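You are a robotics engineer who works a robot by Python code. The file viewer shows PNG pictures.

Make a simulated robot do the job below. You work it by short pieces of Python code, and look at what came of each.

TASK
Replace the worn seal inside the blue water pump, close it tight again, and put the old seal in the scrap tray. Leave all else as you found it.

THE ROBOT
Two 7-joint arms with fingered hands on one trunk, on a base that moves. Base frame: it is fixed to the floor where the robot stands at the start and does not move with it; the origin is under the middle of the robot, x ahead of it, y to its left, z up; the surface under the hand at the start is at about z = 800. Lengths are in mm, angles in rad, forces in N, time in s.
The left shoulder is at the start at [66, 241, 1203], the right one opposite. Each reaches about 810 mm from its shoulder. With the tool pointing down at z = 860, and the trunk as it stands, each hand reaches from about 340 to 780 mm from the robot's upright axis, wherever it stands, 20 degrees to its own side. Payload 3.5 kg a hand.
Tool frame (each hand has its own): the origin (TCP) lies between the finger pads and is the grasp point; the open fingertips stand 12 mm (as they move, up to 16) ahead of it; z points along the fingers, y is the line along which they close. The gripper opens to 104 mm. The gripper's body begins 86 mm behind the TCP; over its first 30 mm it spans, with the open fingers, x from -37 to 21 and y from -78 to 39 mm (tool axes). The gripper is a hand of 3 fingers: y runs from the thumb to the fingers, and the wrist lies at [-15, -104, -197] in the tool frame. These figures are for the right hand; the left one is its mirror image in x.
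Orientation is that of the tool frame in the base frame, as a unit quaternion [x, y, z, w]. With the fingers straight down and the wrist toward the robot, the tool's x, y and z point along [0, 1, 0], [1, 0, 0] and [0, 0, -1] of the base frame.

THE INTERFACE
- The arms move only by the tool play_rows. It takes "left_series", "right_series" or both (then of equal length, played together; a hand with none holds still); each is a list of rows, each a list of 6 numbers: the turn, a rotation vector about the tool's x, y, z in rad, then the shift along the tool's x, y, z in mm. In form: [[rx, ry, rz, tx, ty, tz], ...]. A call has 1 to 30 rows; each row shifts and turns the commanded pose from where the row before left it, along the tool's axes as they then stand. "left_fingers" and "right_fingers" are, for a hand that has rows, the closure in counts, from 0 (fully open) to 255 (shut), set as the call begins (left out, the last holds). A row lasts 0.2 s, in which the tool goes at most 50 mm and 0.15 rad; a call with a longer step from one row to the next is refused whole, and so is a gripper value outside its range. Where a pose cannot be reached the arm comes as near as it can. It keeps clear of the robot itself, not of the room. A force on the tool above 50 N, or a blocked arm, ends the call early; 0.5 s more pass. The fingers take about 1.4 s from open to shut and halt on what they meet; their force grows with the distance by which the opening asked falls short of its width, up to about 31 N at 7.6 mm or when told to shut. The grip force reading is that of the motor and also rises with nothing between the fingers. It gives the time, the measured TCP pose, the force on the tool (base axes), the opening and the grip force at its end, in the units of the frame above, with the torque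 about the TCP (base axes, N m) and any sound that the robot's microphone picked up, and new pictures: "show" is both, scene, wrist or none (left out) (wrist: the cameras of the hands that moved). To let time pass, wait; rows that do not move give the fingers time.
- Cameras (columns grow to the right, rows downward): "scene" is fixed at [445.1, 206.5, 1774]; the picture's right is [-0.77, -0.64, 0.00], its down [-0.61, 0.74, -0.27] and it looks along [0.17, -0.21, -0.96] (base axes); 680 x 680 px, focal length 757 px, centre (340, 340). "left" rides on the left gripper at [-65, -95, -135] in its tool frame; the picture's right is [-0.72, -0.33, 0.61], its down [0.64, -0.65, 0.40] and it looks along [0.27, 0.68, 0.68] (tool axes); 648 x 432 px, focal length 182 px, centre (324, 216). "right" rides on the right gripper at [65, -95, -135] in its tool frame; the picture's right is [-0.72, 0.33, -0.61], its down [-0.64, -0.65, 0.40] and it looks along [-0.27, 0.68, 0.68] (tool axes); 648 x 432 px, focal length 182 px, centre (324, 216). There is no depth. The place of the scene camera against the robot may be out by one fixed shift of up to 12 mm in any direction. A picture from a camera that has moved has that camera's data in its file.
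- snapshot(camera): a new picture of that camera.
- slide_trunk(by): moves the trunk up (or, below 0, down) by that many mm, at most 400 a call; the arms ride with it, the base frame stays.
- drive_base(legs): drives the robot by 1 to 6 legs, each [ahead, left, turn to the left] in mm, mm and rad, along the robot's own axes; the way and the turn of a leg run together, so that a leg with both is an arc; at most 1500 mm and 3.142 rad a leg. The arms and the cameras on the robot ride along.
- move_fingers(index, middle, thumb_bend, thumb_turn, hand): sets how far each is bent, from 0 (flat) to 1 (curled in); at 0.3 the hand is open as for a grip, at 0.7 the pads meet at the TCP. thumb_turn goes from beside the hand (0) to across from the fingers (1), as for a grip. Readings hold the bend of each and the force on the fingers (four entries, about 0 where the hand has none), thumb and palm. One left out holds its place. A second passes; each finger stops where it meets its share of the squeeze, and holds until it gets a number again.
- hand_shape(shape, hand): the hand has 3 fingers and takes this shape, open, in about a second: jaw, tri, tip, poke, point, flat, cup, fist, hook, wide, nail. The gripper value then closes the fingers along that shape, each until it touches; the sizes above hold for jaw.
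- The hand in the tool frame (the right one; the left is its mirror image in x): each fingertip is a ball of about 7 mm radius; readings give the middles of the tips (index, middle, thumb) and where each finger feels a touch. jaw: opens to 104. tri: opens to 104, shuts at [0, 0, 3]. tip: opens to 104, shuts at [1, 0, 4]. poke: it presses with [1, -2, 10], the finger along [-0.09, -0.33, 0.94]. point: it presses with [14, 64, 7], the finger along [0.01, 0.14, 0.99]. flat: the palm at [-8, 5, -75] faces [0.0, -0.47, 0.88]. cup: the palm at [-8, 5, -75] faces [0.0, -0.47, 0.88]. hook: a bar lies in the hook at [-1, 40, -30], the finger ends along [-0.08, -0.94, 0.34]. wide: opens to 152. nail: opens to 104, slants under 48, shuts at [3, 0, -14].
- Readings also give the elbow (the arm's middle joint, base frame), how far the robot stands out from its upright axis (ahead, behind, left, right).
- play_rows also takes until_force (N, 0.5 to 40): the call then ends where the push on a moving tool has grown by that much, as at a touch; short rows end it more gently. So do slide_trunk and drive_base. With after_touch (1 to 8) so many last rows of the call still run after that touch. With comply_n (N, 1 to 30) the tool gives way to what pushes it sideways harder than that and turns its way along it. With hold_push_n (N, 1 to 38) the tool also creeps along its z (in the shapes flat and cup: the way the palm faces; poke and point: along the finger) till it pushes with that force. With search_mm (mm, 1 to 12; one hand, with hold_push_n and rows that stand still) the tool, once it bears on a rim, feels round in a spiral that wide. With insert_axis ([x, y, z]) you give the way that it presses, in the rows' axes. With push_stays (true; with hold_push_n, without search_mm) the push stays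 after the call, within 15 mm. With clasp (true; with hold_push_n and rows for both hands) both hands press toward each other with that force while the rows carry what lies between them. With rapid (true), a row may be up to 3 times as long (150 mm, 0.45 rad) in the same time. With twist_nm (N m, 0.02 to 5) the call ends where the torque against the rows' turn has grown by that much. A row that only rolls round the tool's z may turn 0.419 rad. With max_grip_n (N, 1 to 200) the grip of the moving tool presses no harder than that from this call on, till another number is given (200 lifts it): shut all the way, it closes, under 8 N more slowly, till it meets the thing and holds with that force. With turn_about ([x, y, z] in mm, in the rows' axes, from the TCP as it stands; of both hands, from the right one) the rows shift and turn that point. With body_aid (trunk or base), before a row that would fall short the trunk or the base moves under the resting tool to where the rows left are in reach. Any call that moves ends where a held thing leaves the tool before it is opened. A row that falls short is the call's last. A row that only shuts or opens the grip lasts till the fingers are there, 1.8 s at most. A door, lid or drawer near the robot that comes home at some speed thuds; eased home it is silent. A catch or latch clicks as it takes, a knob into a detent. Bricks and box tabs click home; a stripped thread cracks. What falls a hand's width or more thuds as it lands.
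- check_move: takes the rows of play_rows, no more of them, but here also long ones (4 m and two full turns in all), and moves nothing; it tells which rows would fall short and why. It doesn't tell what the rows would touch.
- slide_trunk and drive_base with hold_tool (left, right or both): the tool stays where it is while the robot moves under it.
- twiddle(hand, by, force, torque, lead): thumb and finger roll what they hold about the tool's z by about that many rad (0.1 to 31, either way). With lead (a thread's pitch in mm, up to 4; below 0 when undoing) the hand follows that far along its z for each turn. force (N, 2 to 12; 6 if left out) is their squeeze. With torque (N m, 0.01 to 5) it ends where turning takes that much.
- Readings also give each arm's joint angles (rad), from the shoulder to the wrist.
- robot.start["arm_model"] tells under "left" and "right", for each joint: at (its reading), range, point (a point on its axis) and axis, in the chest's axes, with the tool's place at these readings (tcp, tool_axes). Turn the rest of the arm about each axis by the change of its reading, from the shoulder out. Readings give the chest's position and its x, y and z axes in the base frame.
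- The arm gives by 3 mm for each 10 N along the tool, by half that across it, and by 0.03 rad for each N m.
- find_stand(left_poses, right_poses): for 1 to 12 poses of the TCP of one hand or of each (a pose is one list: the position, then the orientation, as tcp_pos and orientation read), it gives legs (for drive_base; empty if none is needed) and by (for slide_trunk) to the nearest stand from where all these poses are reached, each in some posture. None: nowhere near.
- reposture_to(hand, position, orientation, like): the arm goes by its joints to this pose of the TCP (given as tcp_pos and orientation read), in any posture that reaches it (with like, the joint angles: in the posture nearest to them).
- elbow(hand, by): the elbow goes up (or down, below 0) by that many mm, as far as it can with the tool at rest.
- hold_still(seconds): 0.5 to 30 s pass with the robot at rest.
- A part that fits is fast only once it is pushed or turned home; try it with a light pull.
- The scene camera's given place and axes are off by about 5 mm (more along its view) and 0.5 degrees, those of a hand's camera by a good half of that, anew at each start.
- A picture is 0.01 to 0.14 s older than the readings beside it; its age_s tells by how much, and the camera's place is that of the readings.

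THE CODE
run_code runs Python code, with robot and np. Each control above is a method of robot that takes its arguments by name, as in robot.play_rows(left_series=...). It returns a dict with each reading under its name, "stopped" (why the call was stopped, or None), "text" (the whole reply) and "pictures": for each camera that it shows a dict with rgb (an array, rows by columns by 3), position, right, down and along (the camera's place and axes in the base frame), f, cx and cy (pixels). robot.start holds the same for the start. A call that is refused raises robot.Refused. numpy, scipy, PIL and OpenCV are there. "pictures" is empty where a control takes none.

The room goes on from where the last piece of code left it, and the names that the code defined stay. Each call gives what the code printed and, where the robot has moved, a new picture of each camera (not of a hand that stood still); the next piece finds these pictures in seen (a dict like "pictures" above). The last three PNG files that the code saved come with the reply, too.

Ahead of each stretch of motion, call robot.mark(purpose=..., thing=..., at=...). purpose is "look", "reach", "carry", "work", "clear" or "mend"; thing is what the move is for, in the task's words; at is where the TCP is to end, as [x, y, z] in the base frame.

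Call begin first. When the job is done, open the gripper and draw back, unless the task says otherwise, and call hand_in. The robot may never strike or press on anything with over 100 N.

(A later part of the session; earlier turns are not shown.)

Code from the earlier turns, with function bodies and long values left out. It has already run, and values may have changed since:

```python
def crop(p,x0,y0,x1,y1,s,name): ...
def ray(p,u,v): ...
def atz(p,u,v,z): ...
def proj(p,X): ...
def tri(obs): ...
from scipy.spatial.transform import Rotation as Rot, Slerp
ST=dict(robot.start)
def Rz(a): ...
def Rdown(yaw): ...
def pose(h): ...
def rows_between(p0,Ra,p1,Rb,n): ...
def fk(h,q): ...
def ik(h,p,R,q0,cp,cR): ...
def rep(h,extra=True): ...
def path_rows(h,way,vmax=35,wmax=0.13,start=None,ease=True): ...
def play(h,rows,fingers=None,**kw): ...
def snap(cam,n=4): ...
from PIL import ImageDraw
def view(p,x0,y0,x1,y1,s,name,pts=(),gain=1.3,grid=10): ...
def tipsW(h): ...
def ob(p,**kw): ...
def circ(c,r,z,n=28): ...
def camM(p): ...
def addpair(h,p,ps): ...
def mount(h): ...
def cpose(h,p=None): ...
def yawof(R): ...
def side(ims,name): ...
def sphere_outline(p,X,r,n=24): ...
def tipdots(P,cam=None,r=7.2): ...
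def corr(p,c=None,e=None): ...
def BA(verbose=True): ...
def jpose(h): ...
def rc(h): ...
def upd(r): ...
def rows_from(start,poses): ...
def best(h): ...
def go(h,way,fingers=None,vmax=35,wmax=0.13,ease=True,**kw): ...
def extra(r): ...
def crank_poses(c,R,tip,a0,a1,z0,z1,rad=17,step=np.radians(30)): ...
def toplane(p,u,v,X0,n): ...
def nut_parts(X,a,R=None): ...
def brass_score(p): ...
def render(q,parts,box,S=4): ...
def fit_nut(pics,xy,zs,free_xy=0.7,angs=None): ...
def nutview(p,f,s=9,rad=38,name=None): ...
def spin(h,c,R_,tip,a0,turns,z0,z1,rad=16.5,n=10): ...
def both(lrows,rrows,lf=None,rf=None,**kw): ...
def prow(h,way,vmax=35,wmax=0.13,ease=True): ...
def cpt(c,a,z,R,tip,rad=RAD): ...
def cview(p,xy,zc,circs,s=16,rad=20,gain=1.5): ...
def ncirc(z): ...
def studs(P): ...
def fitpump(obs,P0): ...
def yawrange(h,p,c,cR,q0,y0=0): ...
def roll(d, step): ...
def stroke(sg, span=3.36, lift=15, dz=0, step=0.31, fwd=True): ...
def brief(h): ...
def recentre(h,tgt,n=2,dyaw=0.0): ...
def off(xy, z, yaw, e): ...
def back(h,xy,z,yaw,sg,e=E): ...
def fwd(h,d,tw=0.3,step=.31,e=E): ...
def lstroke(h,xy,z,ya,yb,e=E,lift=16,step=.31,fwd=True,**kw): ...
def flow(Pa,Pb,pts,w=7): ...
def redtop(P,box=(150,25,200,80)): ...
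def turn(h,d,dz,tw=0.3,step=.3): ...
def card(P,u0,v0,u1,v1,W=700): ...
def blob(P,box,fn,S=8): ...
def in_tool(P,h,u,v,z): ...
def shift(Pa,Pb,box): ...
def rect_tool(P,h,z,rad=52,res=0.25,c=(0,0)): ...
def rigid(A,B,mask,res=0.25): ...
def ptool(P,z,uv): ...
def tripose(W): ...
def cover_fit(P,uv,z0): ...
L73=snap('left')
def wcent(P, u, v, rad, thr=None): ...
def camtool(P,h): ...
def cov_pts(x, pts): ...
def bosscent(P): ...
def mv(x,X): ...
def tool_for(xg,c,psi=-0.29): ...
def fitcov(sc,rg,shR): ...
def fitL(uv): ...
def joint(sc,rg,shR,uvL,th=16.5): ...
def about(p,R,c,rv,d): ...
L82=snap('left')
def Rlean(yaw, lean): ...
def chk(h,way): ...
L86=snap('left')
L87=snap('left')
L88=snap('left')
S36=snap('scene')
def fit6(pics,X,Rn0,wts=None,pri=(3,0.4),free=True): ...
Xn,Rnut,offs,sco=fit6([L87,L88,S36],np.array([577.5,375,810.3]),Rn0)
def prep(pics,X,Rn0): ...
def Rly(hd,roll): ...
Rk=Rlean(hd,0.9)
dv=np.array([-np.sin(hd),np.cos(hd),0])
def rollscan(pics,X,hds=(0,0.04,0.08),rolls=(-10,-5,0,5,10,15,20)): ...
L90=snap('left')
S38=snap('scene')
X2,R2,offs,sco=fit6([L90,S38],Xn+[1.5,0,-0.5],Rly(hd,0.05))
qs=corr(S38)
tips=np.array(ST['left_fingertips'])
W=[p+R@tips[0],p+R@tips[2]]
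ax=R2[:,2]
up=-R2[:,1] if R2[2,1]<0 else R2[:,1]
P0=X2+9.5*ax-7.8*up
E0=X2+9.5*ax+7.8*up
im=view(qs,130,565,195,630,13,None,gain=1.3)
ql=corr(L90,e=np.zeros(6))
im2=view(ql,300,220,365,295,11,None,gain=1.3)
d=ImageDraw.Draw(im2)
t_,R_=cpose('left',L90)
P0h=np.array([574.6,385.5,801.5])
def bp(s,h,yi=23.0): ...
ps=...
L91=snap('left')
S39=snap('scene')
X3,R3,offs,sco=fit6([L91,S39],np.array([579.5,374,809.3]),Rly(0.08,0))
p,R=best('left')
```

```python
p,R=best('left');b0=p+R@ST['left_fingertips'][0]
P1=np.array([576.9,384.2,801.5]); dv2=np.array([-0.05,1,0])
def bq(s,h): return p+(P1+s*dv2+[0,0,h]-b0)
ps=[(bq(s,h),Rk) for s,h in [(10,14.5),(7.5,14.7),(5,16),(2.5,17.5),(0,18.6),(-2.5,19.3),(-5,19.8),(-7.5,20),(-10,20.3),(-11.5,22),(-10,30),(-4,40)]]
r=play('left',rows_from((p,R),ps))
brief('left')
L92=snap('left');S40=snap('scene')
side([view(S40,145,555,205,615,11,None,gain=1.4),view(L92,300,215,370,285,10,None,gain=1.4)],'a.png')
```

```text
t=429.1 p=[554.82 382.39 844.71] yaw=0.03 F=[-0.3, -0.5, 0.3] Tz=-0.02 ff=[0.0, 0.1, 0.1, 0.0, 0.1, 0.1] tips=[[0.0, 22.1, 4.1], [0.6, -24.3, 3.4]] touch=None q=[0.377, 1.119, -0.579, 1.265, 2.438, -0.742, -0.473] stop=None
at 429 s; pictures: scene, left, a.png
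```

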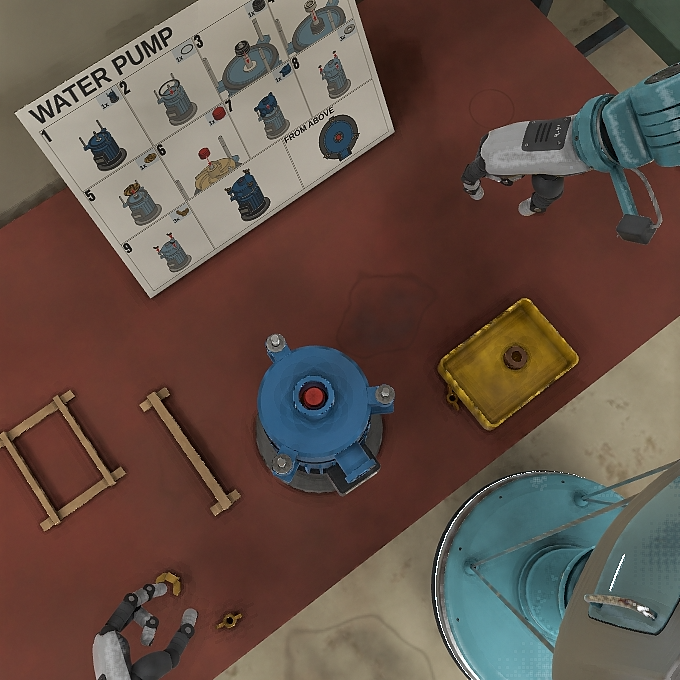

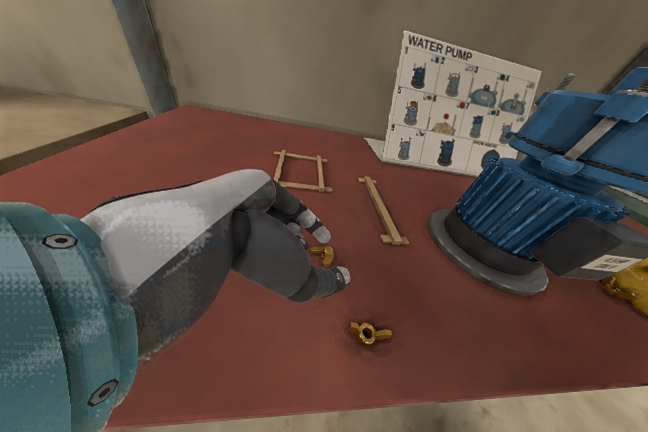

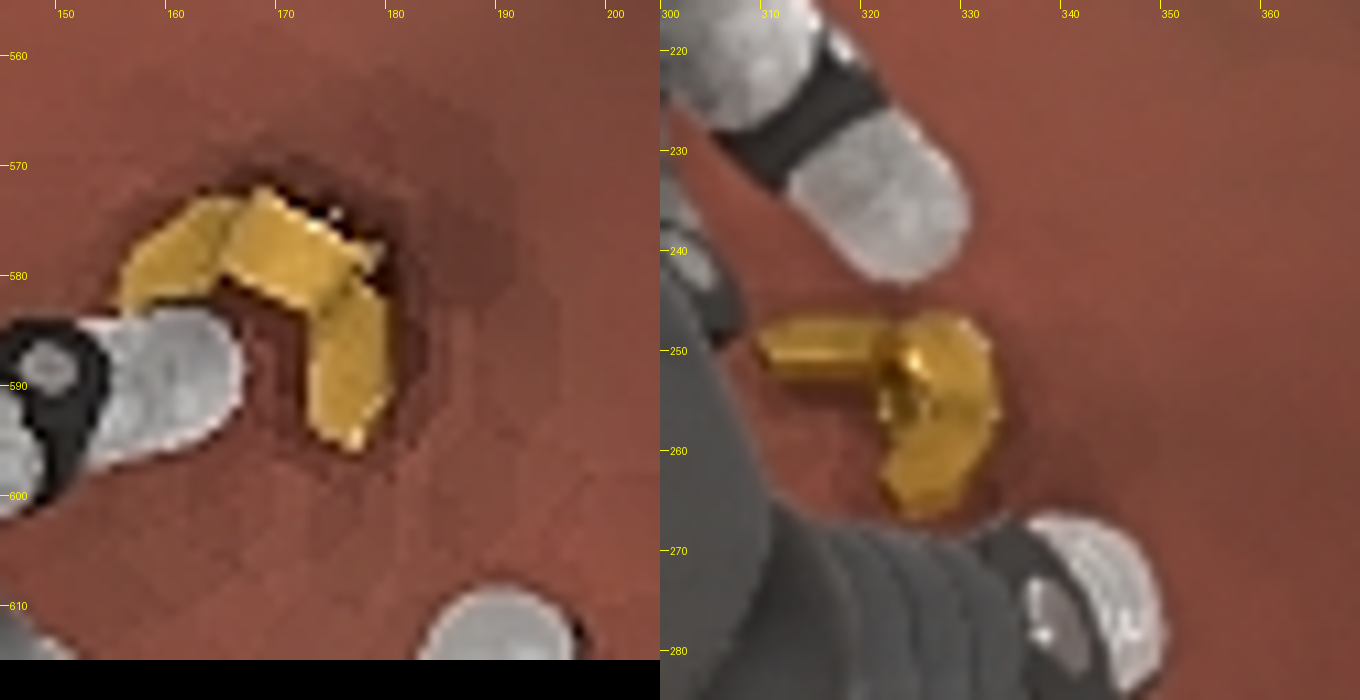

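```python
X4,R4,offs,sco=fit6([L92,S40],np.array([579.5,362,809.3]),Rly(0.05,-0.3));print(X4,R4,offs,sco)
print([k for k in ST if 'left' in k]); print(ST.get('left_finger bends'),[l for l in ST['text'].split('\n') if 'bend' in l])
def Rtilt(yaw,a): return Rdown(yaw)@Rot.from_rotvec([a,0,0]).as_matrix()
print(Rtilt(-1.53,0.52)@[0,-1,0])
c=X4+4.75*R4[:,2]
print(chk('left',[([570,372,850],Rlean(-0.7,0.4)),([*c[:2],840],Rdown(-1.53)),([*c[:2],812],Rdown(-1.53)),([*c[:2],817],Rtilt(-1.53,0.55))]))
```

```text
[580.47 363.88 808.67] [[ 0.92 -0.35 -0.18]
 [ 0.2   0.02  0.98]
 [-0.34 -0.94  0.09]] [ 0.1  0.2 -1.4 -0.4] 397.73996109641297
['left_tcp_pos', 'left_orientation', 'left_ft_force', 'left_ft_torque', 'left_finger_gap', 'left_finger_force', 'left_shape', 'left_bend', 'left_finger forces', 'left_fingertips', 'left_joint angles', 'left_elbow', 'trunk travel left (down, up)', "left joints allow a turn about the tool's z of", 'stopped in row 8 (left hand)', 'stopped in row 4 (left hand)', 'stopped in row 13 (left hand)', 'stopped in row 12 (left hand)', 'stopped in row 5 (left hand)', 'stopped in row 6 (left hand)', 'the left tool went since the first touch', 'stopped in row 9 (left hand)']
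None ['left_bend: [0.58, 0.93, 0.58, 1.0]', 'right_bend: [0.55, 0.93, 0.54, 1.0]']
[-0.04  0.87  0.5 ]
every row is in reach
at 429 s; pictures: scene, fit.png
```

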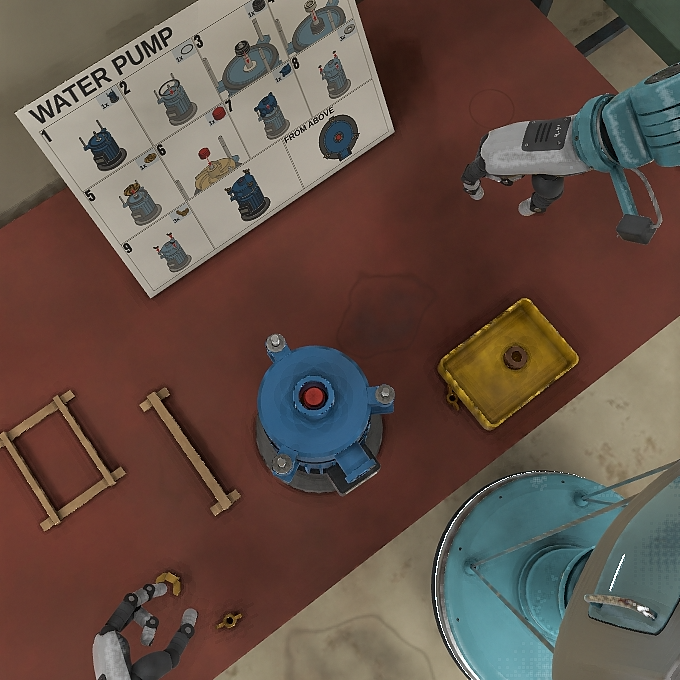

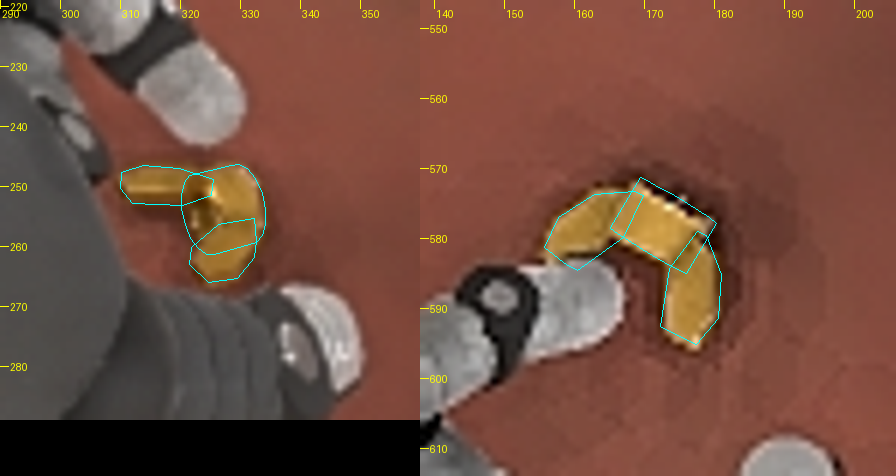

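```python
ywn=-1.57+0.15; Rl=Rdown(ywn); t=np.array([580.6,368.6,812.8])
robot.mark(purpose='mend',thing='wing nut',at=t.tolist())
r=go('left',[([570,374,850],Rlean(-0.7,0.4)),(t+[0,0,28],Rl),(t+[0,0,12],Rl)],vmax=20,wmax=0.14)
brief('left')
L93=snap('left');p,R=best('left')
X5,R5,offs,sco=fit6([L93,S40],X4,R4);print(X5,R5,offs,sco)
t_,R_=cpose('left',L93);q=corr(L93,e=np.zeros(6))
print('hub in tool',R_.T@(X5+4.75*R5[:,2]+offs[0]*q['right']+offs[1]*q['down']-t_))
X6,R6,offs6,sco=fit6([L87,S36],Xn,Rnut);t_,R_=cpose('left',L87);q=corr(L87,e=np.zeros(6))
print('ref hub in tool',R_.T@(X6+4.75*R6[:,2]+offs6[0]*q['right']+offs6[1]*q['down']-t_))
view(L93,305,225,365,285,12,'a.png',gain=1.4)
```

```text
t=432.5 p=[580.97 368.54 826.  ] yaw=-1.42 F=[-0.3, 0.7, 0.5] Tz=-0.01 ff=[0.0, 0.0, 0.0, 0.1, 0.1, 0.0] tips=[[0.0, 22.1, 4.1], [0.6, -24.3, 3.4]] touch=None q=[0.944, 0.845, -0.817, 1.012, 1.745, -1.363, -1.518] stop=None
[581.32 364.13 809.4 ] [[ 0.93 -0.32 -0.19]
 [ 0.2   0.    0.98]
 [-0.31 -0.95  0.06]] [ 1.3 -0.7 -0.7  0. ] 435.15632033762836
hub in tool [-1.29  0.03 16.88]
ref hub in tool [-2.98 -0.82  2.63]
at 433 s; pictures: scene, left, fit.png, a.png
```

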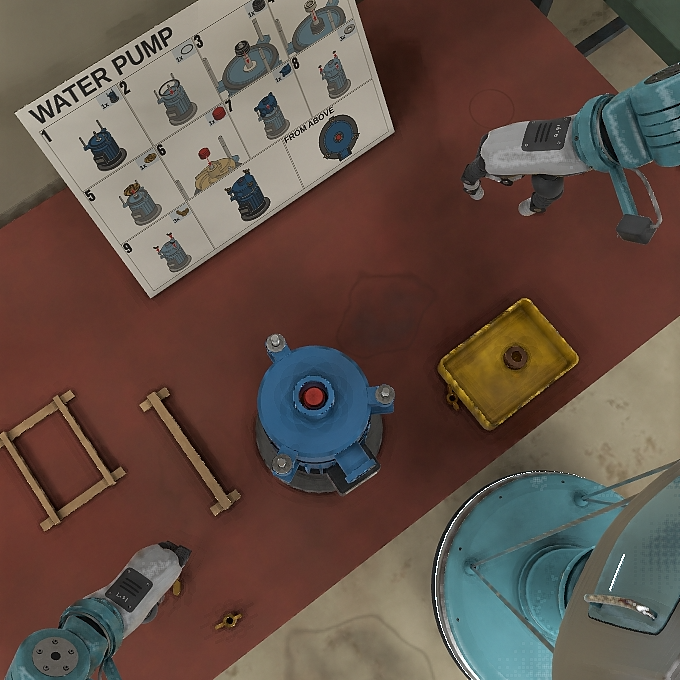

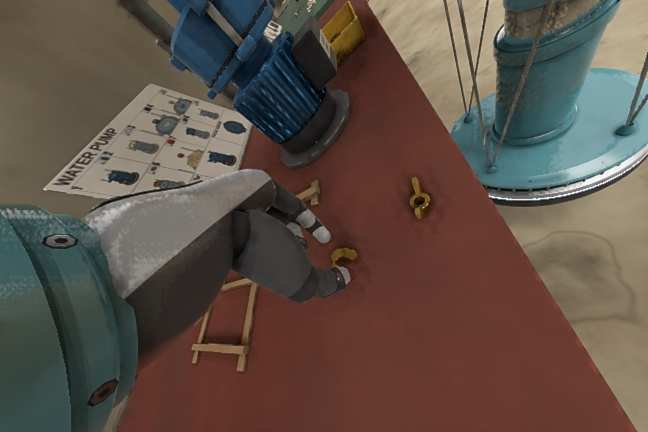

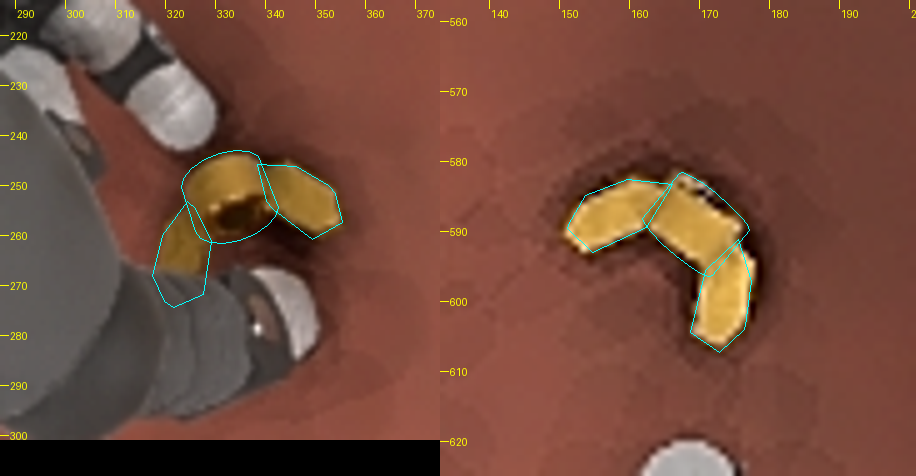

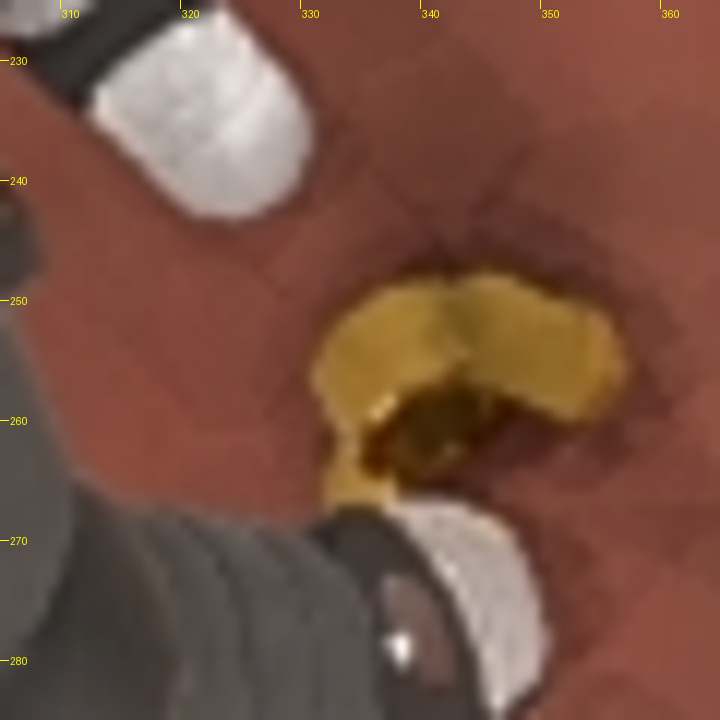

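```python
p,R=best('left');Rl=Rdown(-1.40); t=p+R@[0.7,0,0];t[2]=813.0
r=go('left',[(t+[0,0,4],Rl),(t,Rl)],vmax=4,until_force=1.5,fingers=190,ease=False)
brief('left')
r=play('left',[[0]*6,[0]*6],fingers=255,max_grip_n=3)
brief('left');print(ST['left_bend'])
L94=snap('left')
side([view(P,300,222,365,285,11,None,gain=1.4) for P in (L94,L86)],'a.png')
```

```text
t=433.8 p=[581.02 369.47 812.17] yaw=-1.40 F=[0.1, 0.2, 0.2] Tz=0.05 ff=[0.2, 0.0, 0.0, 0.0, 0.0, 0.0] tips=[[0.2, 20.5, 2.6], [0.5, -21.2, 2.5]] touch=None q=[0.929, 0.827, -0.815, 0.977, 1.738, -1.34, -1.534] stop=None
t=435.1 p=[581.4  368.86 812.86] yaw=-1.40 F=[0.5, -0.5, 0.9] Tz=0.03 ff=[2.6, 0.0, 0.0, 0.1, 0.9, 0.0] tips=[[-1.5, 11.2, 3.7], [0.3, -9.2, 3.4]] touch=[[-2.2, 11.2, 8.4], None, [-0.2, -2.6, 1.3]] q=[0.929, 0.827, -0.813, 0.979, 1.74, -1.34, -1.534] stop=None
[0.66, 0.93, 0.69, 1.0]
at 435 s; pictures: scene, left, a.png
```

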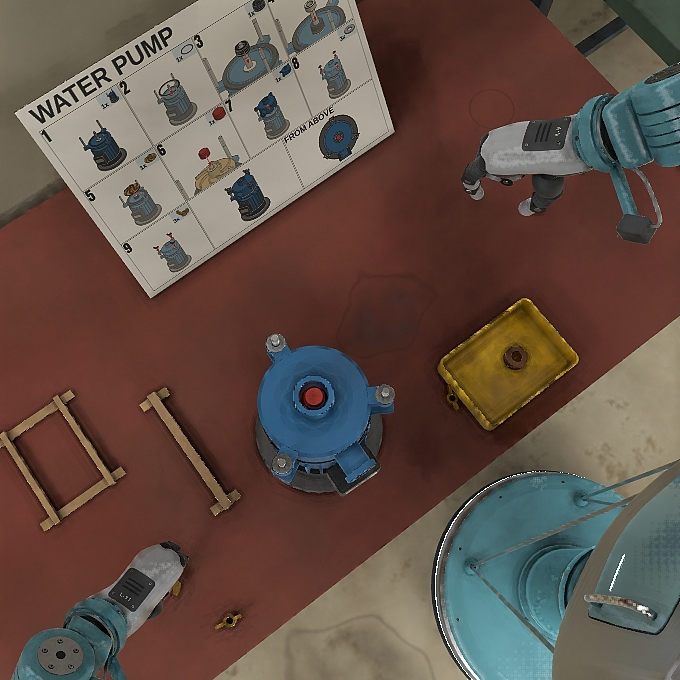

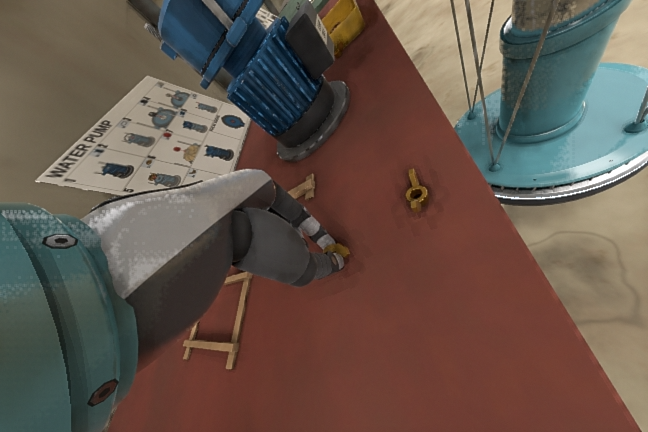

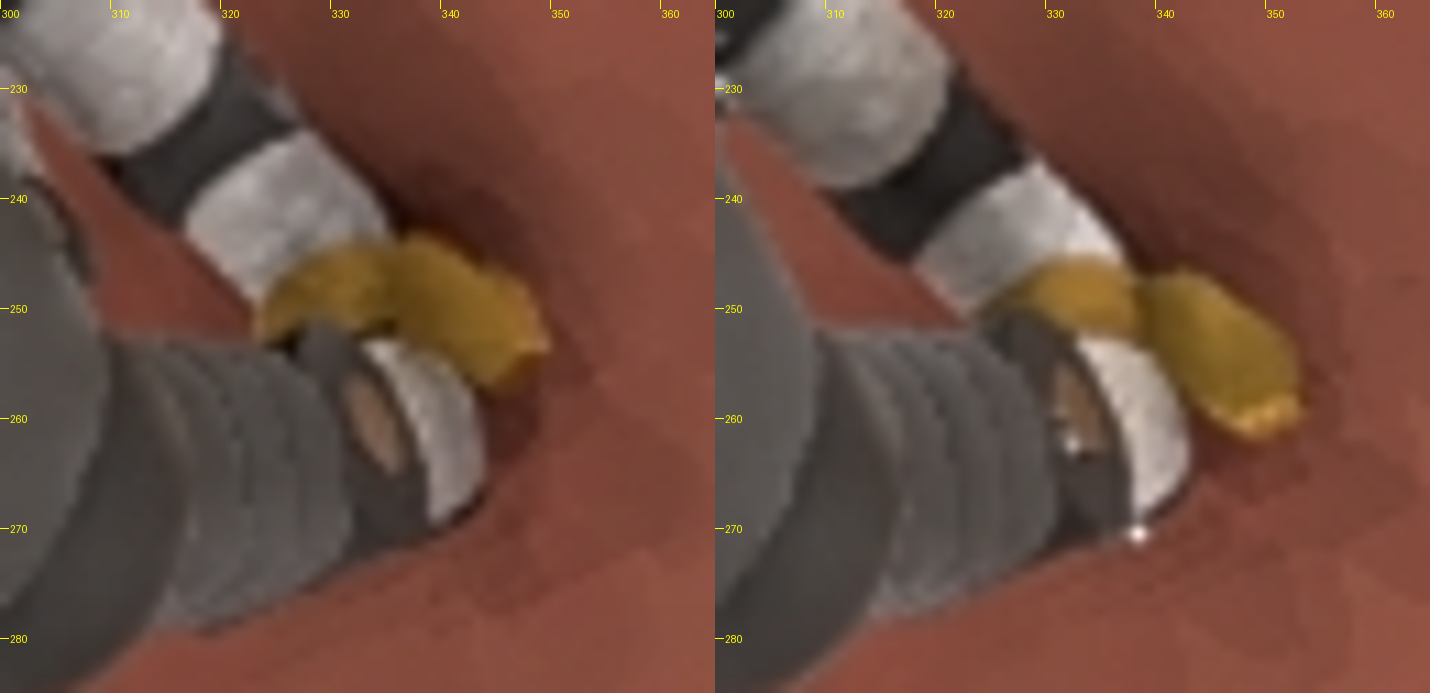

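```python
p,R=best('left');bi=p+R@[-1.5,9.5,3.7];xa=R[:,0]
ps=[about(p,R,bi,xa*0,[0,0,1.5])]+[about(p,R,bi,xa*a,[0,0,2.2]) for a in (5,12.5,20,27,32)]
r=play('left',rows_from((p,R),ps)+[[0]*6])
brief('left');print(ST['left_bend'])
p,R=best('left');print([p+R@ST['left_fingertips'][i] for i in (0,2)])
L95=snap('left');S41=snap('scene')
side([view(P,300,222,365,285,11,None,gain=1.4) for P in (L95,L94)],'a.png')
```

```text
t=436.9 p=[582.64 365.59 818.95] yaw=-1.40 F=[0.6, 0.0, -0.8] Tz=0.03 ff=[4.1, 0.0, 0.0, 0.0, 3.7, 0.1] tips=[[-1.6, 8.8, 3.9], [-0.1, -7.8, 3.2]] touch=[[-0.4, 5.9, 1.4], None, [0.1, -3.2, -0.1]] q=[1.107, 0.771, -1.121, 1.23, 1.251, -1.407, -1.021] stop=None
[0.67, 0.96, 0.69, 1.0]
[array([581.96, 360.02, 810.97]), array([581.12, 373.76, 820.4 ])]
at 437 s; pictures: scene, left, a.png
```

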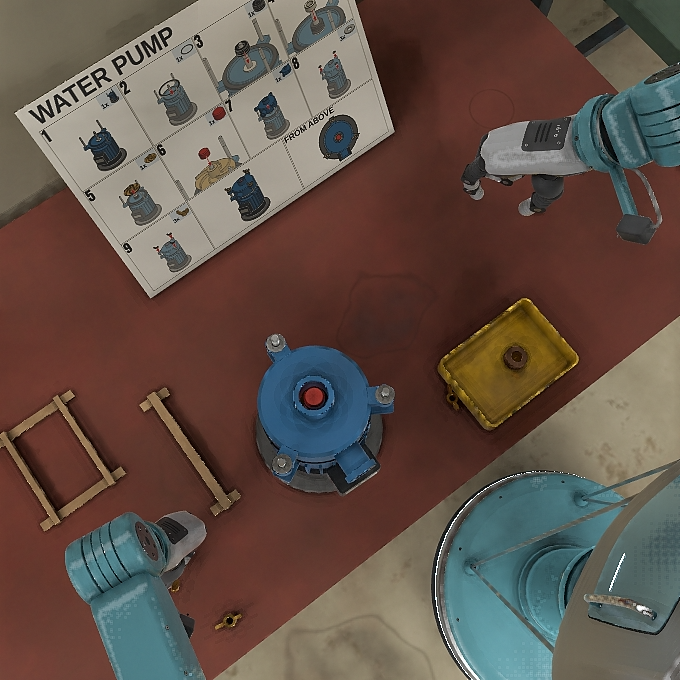

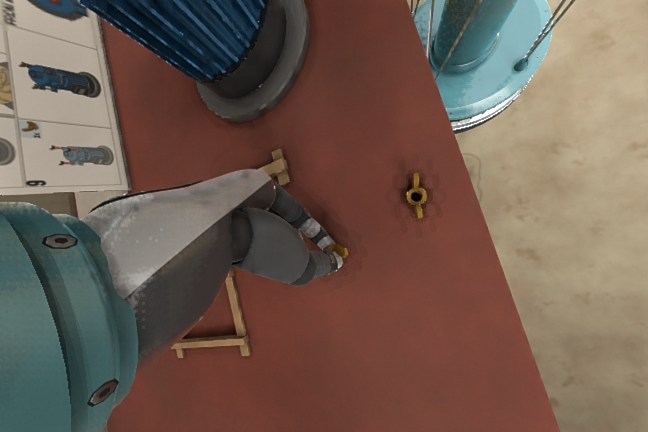

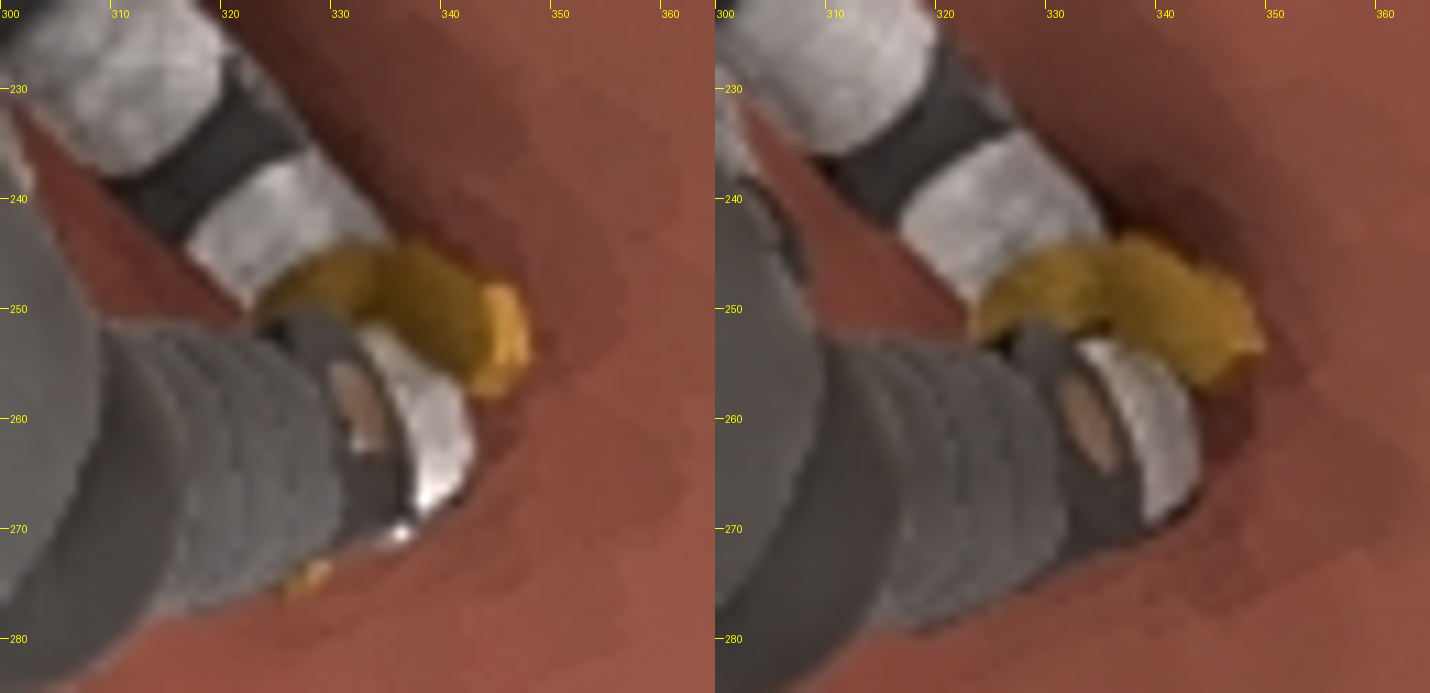

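```python
r=upd(robot.move_fingers(index=0.615,hand='left'))
brief('left');print(ST['left_bend'])
p,R=best('left');print([p+R@ST['left_fingertips'][i] for i in (0,2)])
L96=snap('left');S42=snap('scene')
side([view(P,300,222,365,285,11,None,gain=1.4) for P in (L96,L95)],'a.png')
```

```text
t=438.0 p=[582.45 365.83 818.92] yaw=-1.40 F=[0.6, 0.1, -0.3] Tz=-0.02 ff=[0.6, 0.1, 0.0, 0.0, 0.2, 0.0] tips=[[-0.8, 12.0, 4.1], [-0.1, -7.8, 3.2]] touch=[[-1.8, 10.4, 6.6], None, None] q=[1.107, 0.773, -1.121, 1.23, 1.253, -1.407, -1.023] stop=None
[0.65, 0.96, 0.71, 1.0]
[array([583.  , 357.82, 809.07]), array([580.93, 374.  , 820.35])]
at 438 s; pictures: scene, left, a.png
```

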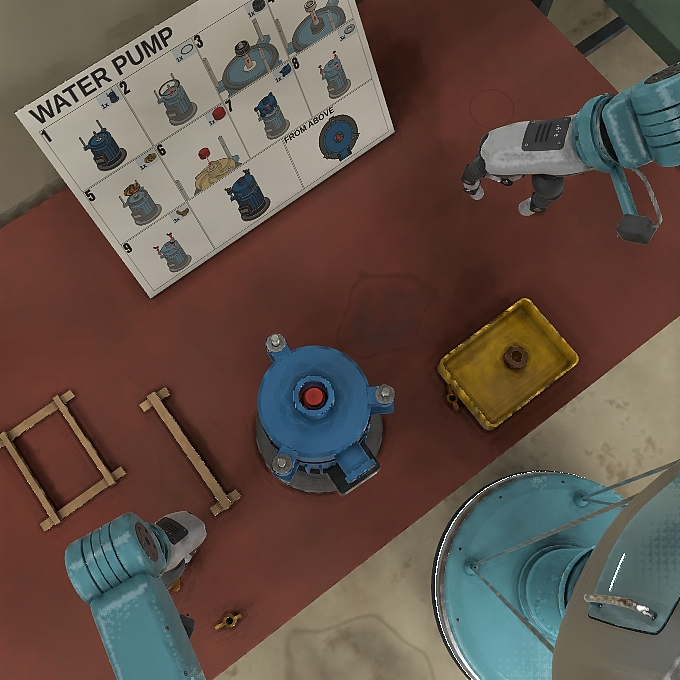

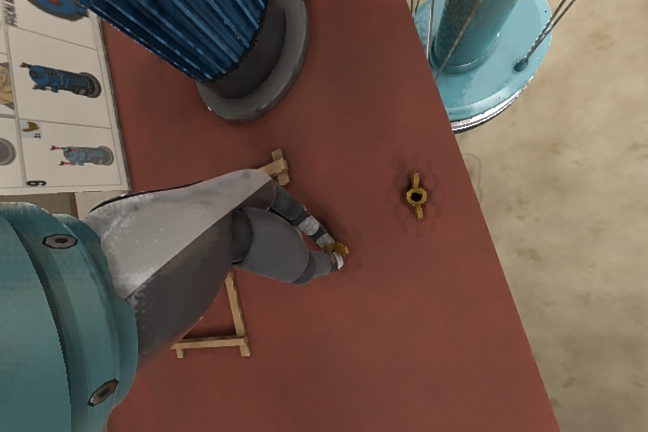

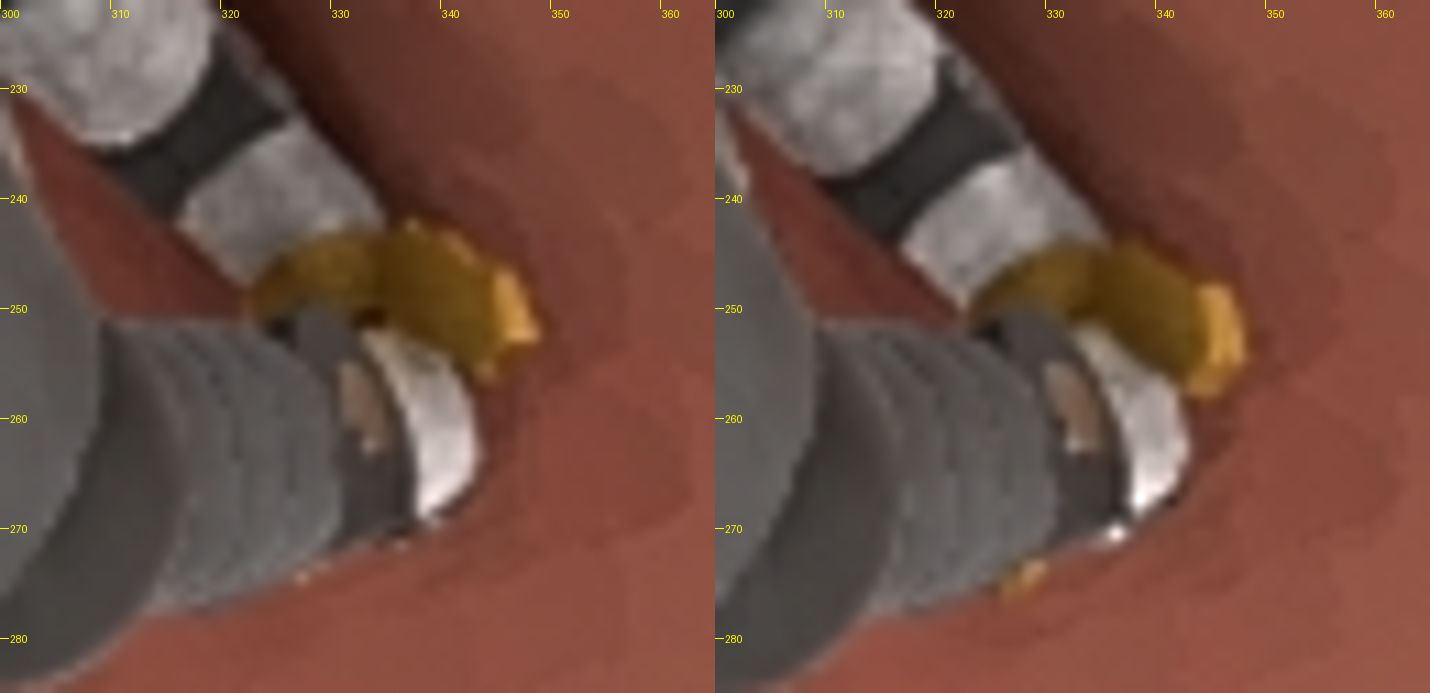

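```python
r=upd(robot.move_fingers(index=0.54,hand='left'))
brief('left');print(ST['left_bend'])
L97=snap('left')
p,R=best('left');bt=p+R@ST['left_fingertips'][2];xa=R[:,0];fw=np.cross([0,0,-1],xa);fw=fw*np.sign(-fw[1]);print(fw)
ps=[about(p,R,bt,-xa*a,fw*s+[0,0,h]) for a,s,h in [(3,0.7,0),(6,1.5,0),(9,2.5,0.2),(12,4,0.6),(14.5,5.5,1.2),(16,7,2.2),(16,7.5,5)]]
r=play('left',rows_from((p,R),ps))
brief('left');print(ST['left_bend'])
L98=snap('left')
side([view(P,300,215,365,285,11,None,gain=1.4) for P in (L97,L98)],'a.png')
```

```text
t=439.0 p=[582.45 365.83 818.95] yaw=-1.40 F=[-0.6, -0.1, 1.0] Tz=-0.03 ff=[0.5, 0.1, 0.0, 0.0, 0.0, 0.1] tips=[[-0.9, 13.1, 4.0], [-0.1, -7.8, 3.2]] touch=[[-2.7, 12.0, 9.2], None, None] q=[1.107, 0.773, -1.121, 1.23, 1.253, -1.407, -1.023] stop=None
[0.64, 0.96, 0.71, 1.0]
[ 0.17 -0.99  0.  ]
t=441.1 p=[583.85 358.38 825.4 ] yaw=-1.40 F=[-0.7, 0.8, -0.3] Tz=-0.01 ff=[0.1, 0.1, 0.1, 0.0, 0.0, 0.0] tips=[[-2.3, 18.7, 3.5], [-0.1, -7.8, 3.2]] touch=None q=[1.03, 0.84, -0.979, 1.199, 1.491, -1.333, -1.206] stop=None
[0.62, 0.96, 0.71, 1.0]
at 441 s; pictures: scene, left, a.png
```

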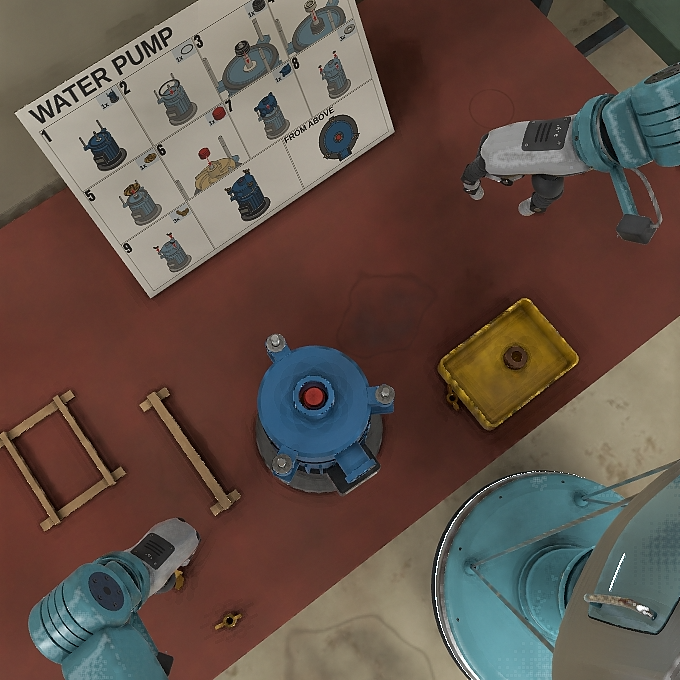

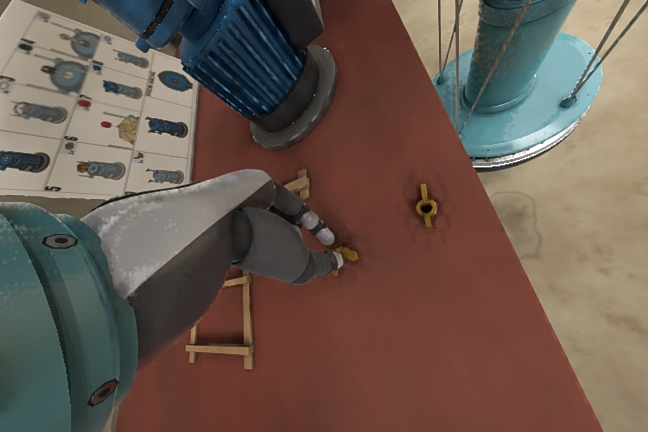

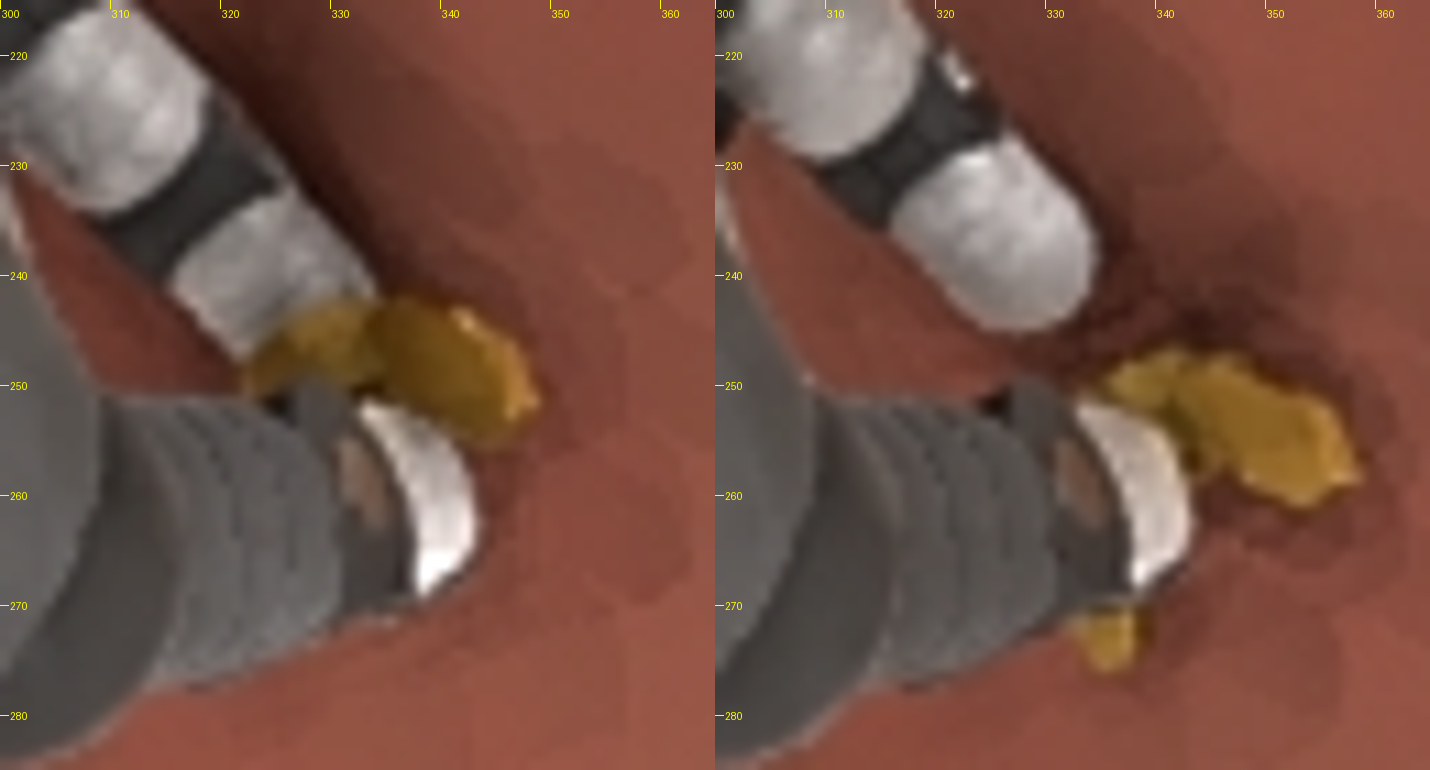

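```python
view(L82,280,130,340,210,12,'a.png',gain=1.4)
side([view(L88,400,215,455,270,12,None,gain=1.4),view(L73,450,125,525,185,10,None,gain=1.4)],'b.png')
view(S40,130,380,250,525,7,'c.png',gain=1.4)
```

```text
at 441 s; pictures: a.png, b.png, c.png
```

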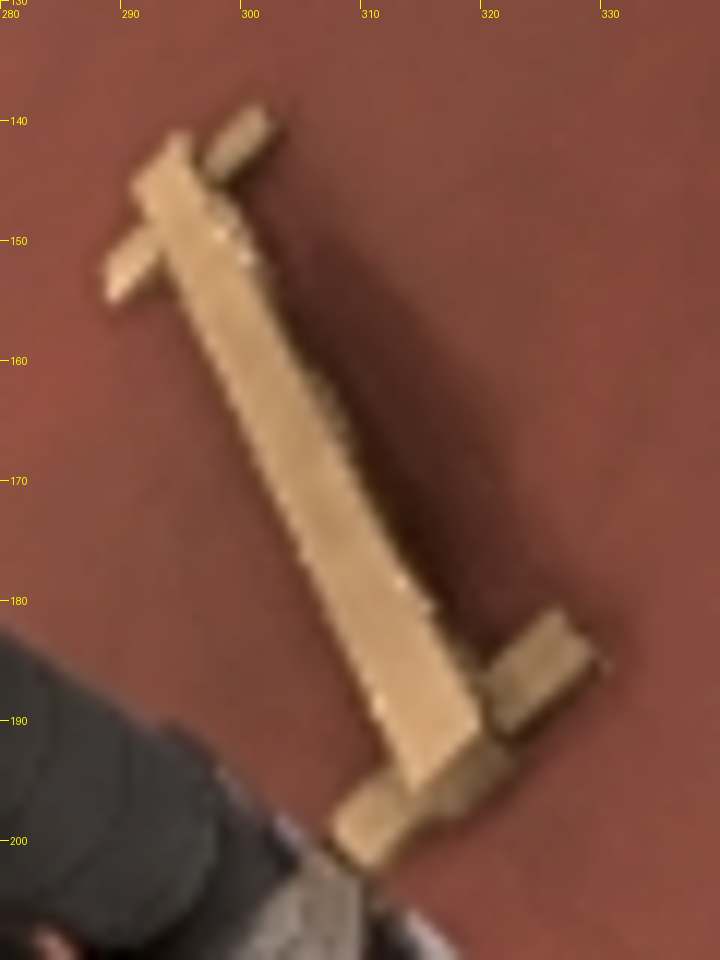

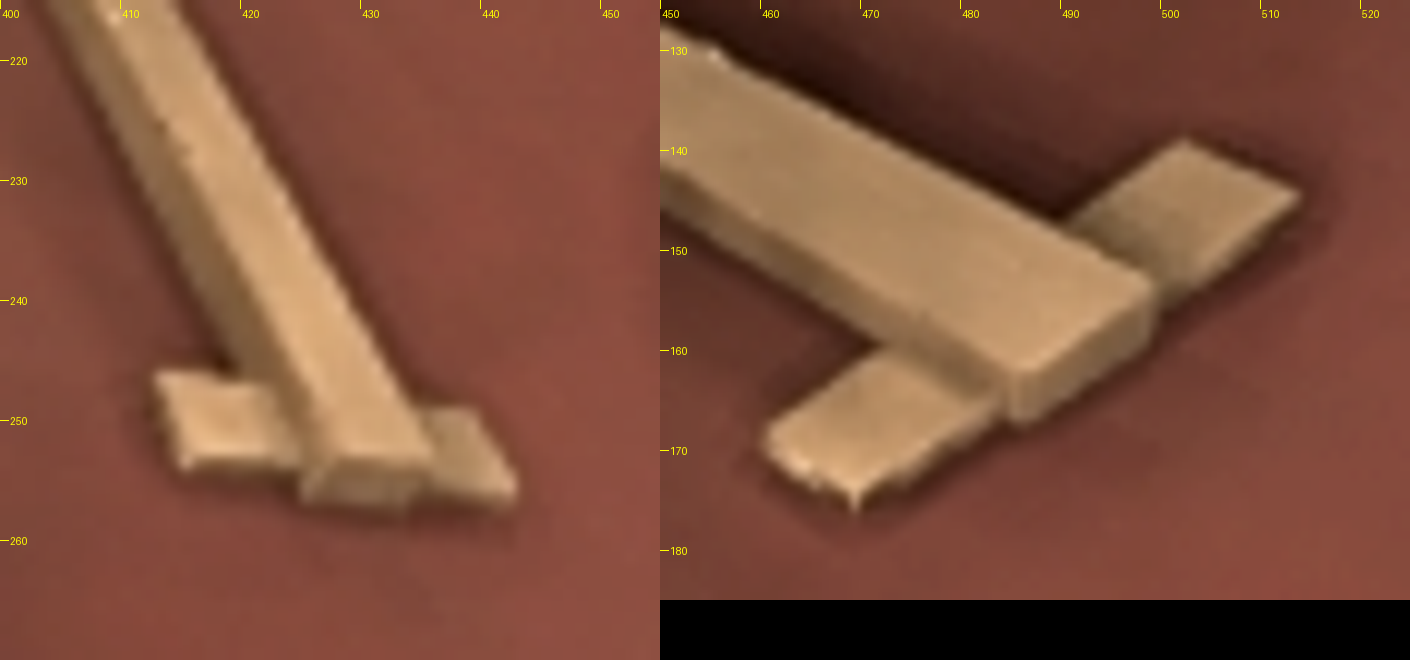

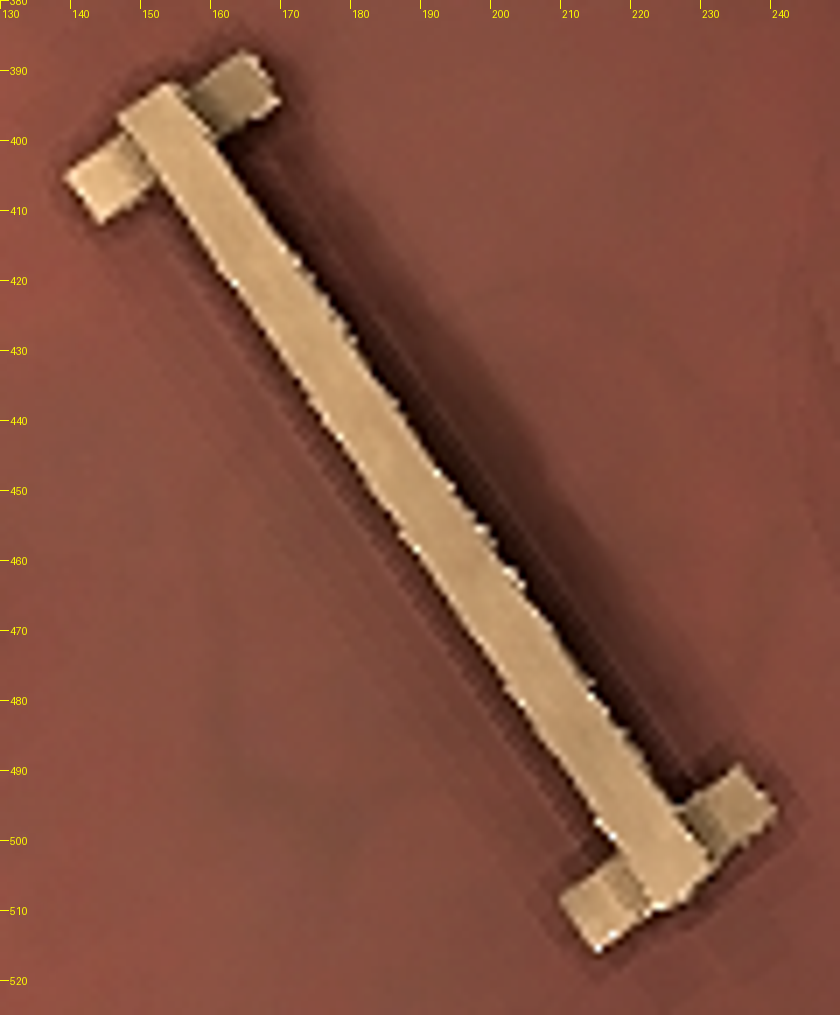

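```python
S43=snap('scene');qs=corr(S43)
for nm,pts in dict(footL1=[(S43,210,508.5),(L88,413.2,246.0),(L73,460.3,168.3)],footL2=[(S43,215.3,515.3),(L88,415.2,253.0),(L73,469.6,174.2)],footR=[(S43,240.7,495.5),(L88,443,255.7),(L73,513.8,144.3)],beamL=[(S43,224,510),(L88,426.5,253.3),(L73,485.5,162)],beamR=[(S43,231.5,503.7),(L88,435.7,253.7),(L73,499.3,153.7)],beamLb=[(L88,425,256.7),(L73,486,167.5),(S43,224.5,510)]).items():
    A=np.zeros((3,3));b=np.zeros(3)
    for P,u,v in pts:
        q=corr(P);d=ray(q,u,v);d=d/np.linalg.norm(d);M=np.eye(3)-np.outer(d,d);A+=M;b+=M@q['position']
    X=np.linalg.solve(A,b);print(nm,X,[np.round(proj(corr(P),X)-[u,v],1).tolist() for P,u,v in pts])
X7,R7,offs,sco=fit6([L98,S43],np.array([582,357,809.3]),Rly(0.17,0.0));print(X7,R7,offs,sco)
```

```text
footL1 [601.87 278.38 805.12] [[0.7, 0.2], [-0.0, 0.1], [-1.3, -0.3]]
footL2 [591.8  280.37 803.14] [[0.5, 0.0], [0.5, 0.2], [-1.7, 0.3]]
footR [582.92 241.92 803.92] [[0.7, 0.4], [0.2, 0.4], [-2.2, -0.4]]
beamL [587.05 268.05 807.69] [[0.7, -0.1], [0.8, -0.0], [-2.2, 1.1]]
beamR [584.26 256.54 808.37] [[0.9, 0.4], [0.2, 0.3], [-2.5, -0.3]]
beamLb [586.56 268.07 801.35] [[-0.1, -0.1], [-2.0, -0.1], [1.2, 0.4]]
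[584.44 356.04 808.73] [[ 0.94 -0.3  -0.17]
 [ 0.13 -0.15  0.98]
 [-0.32 -0.94 -0.1 ]] [ 0.7 -0.4 -1.1  0.3] 215.88169368182733
at 441 s; pictures: fit.png
```

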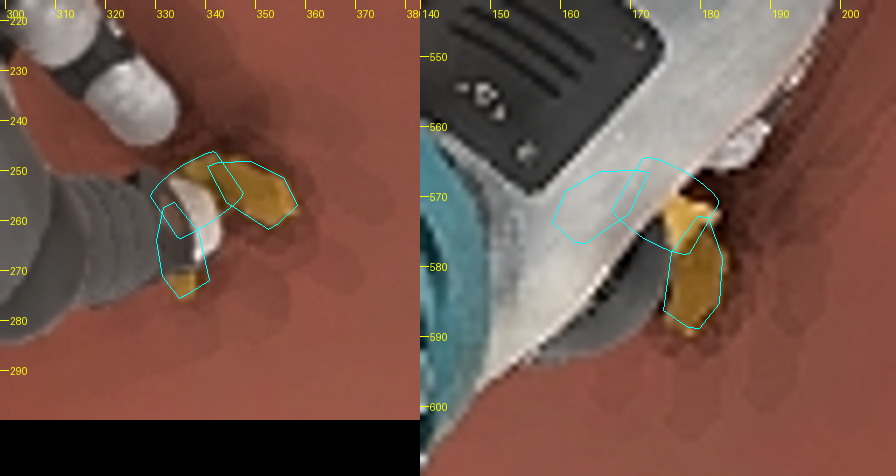

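```python
Rl=Rdown(-1.40);t=np.array([584.6,360.8,813.2])
robot.mark(purpose='mend',thing='wing nut',at=t.tolist())
r=go('left',[(t+[0,0,12],Rl),(t+[0,0,6],Rl)],vmax=4,fingers=185,ease=False)
r=go('left',[(t,Rl)],vmax=3,until_force=1.5,ease=False)
brief('left')
L99=snap('left')
side([view(P,300,222,365,285,11,None,gain=1.4) for P in (L99,L87)],'a.png')
```

```text
t=443.3 p=[584.52 361.14 812.92] yaw=-1.40 F=[0.0, -0.6, 0.5] Tz=0.0 ff=[0.1, 0.0, 0.0, 0.0, 0.0, 0.1] tips=[[-0.3, 20.8, 4.3], [-0.1, -21.7, 3.9]] touch=None q=[0.941, 0.819, -0.833, 0.979, 1.749, -1.332, -1.524] stop=None
at 443 s; pictures: scene, left, a.png
```

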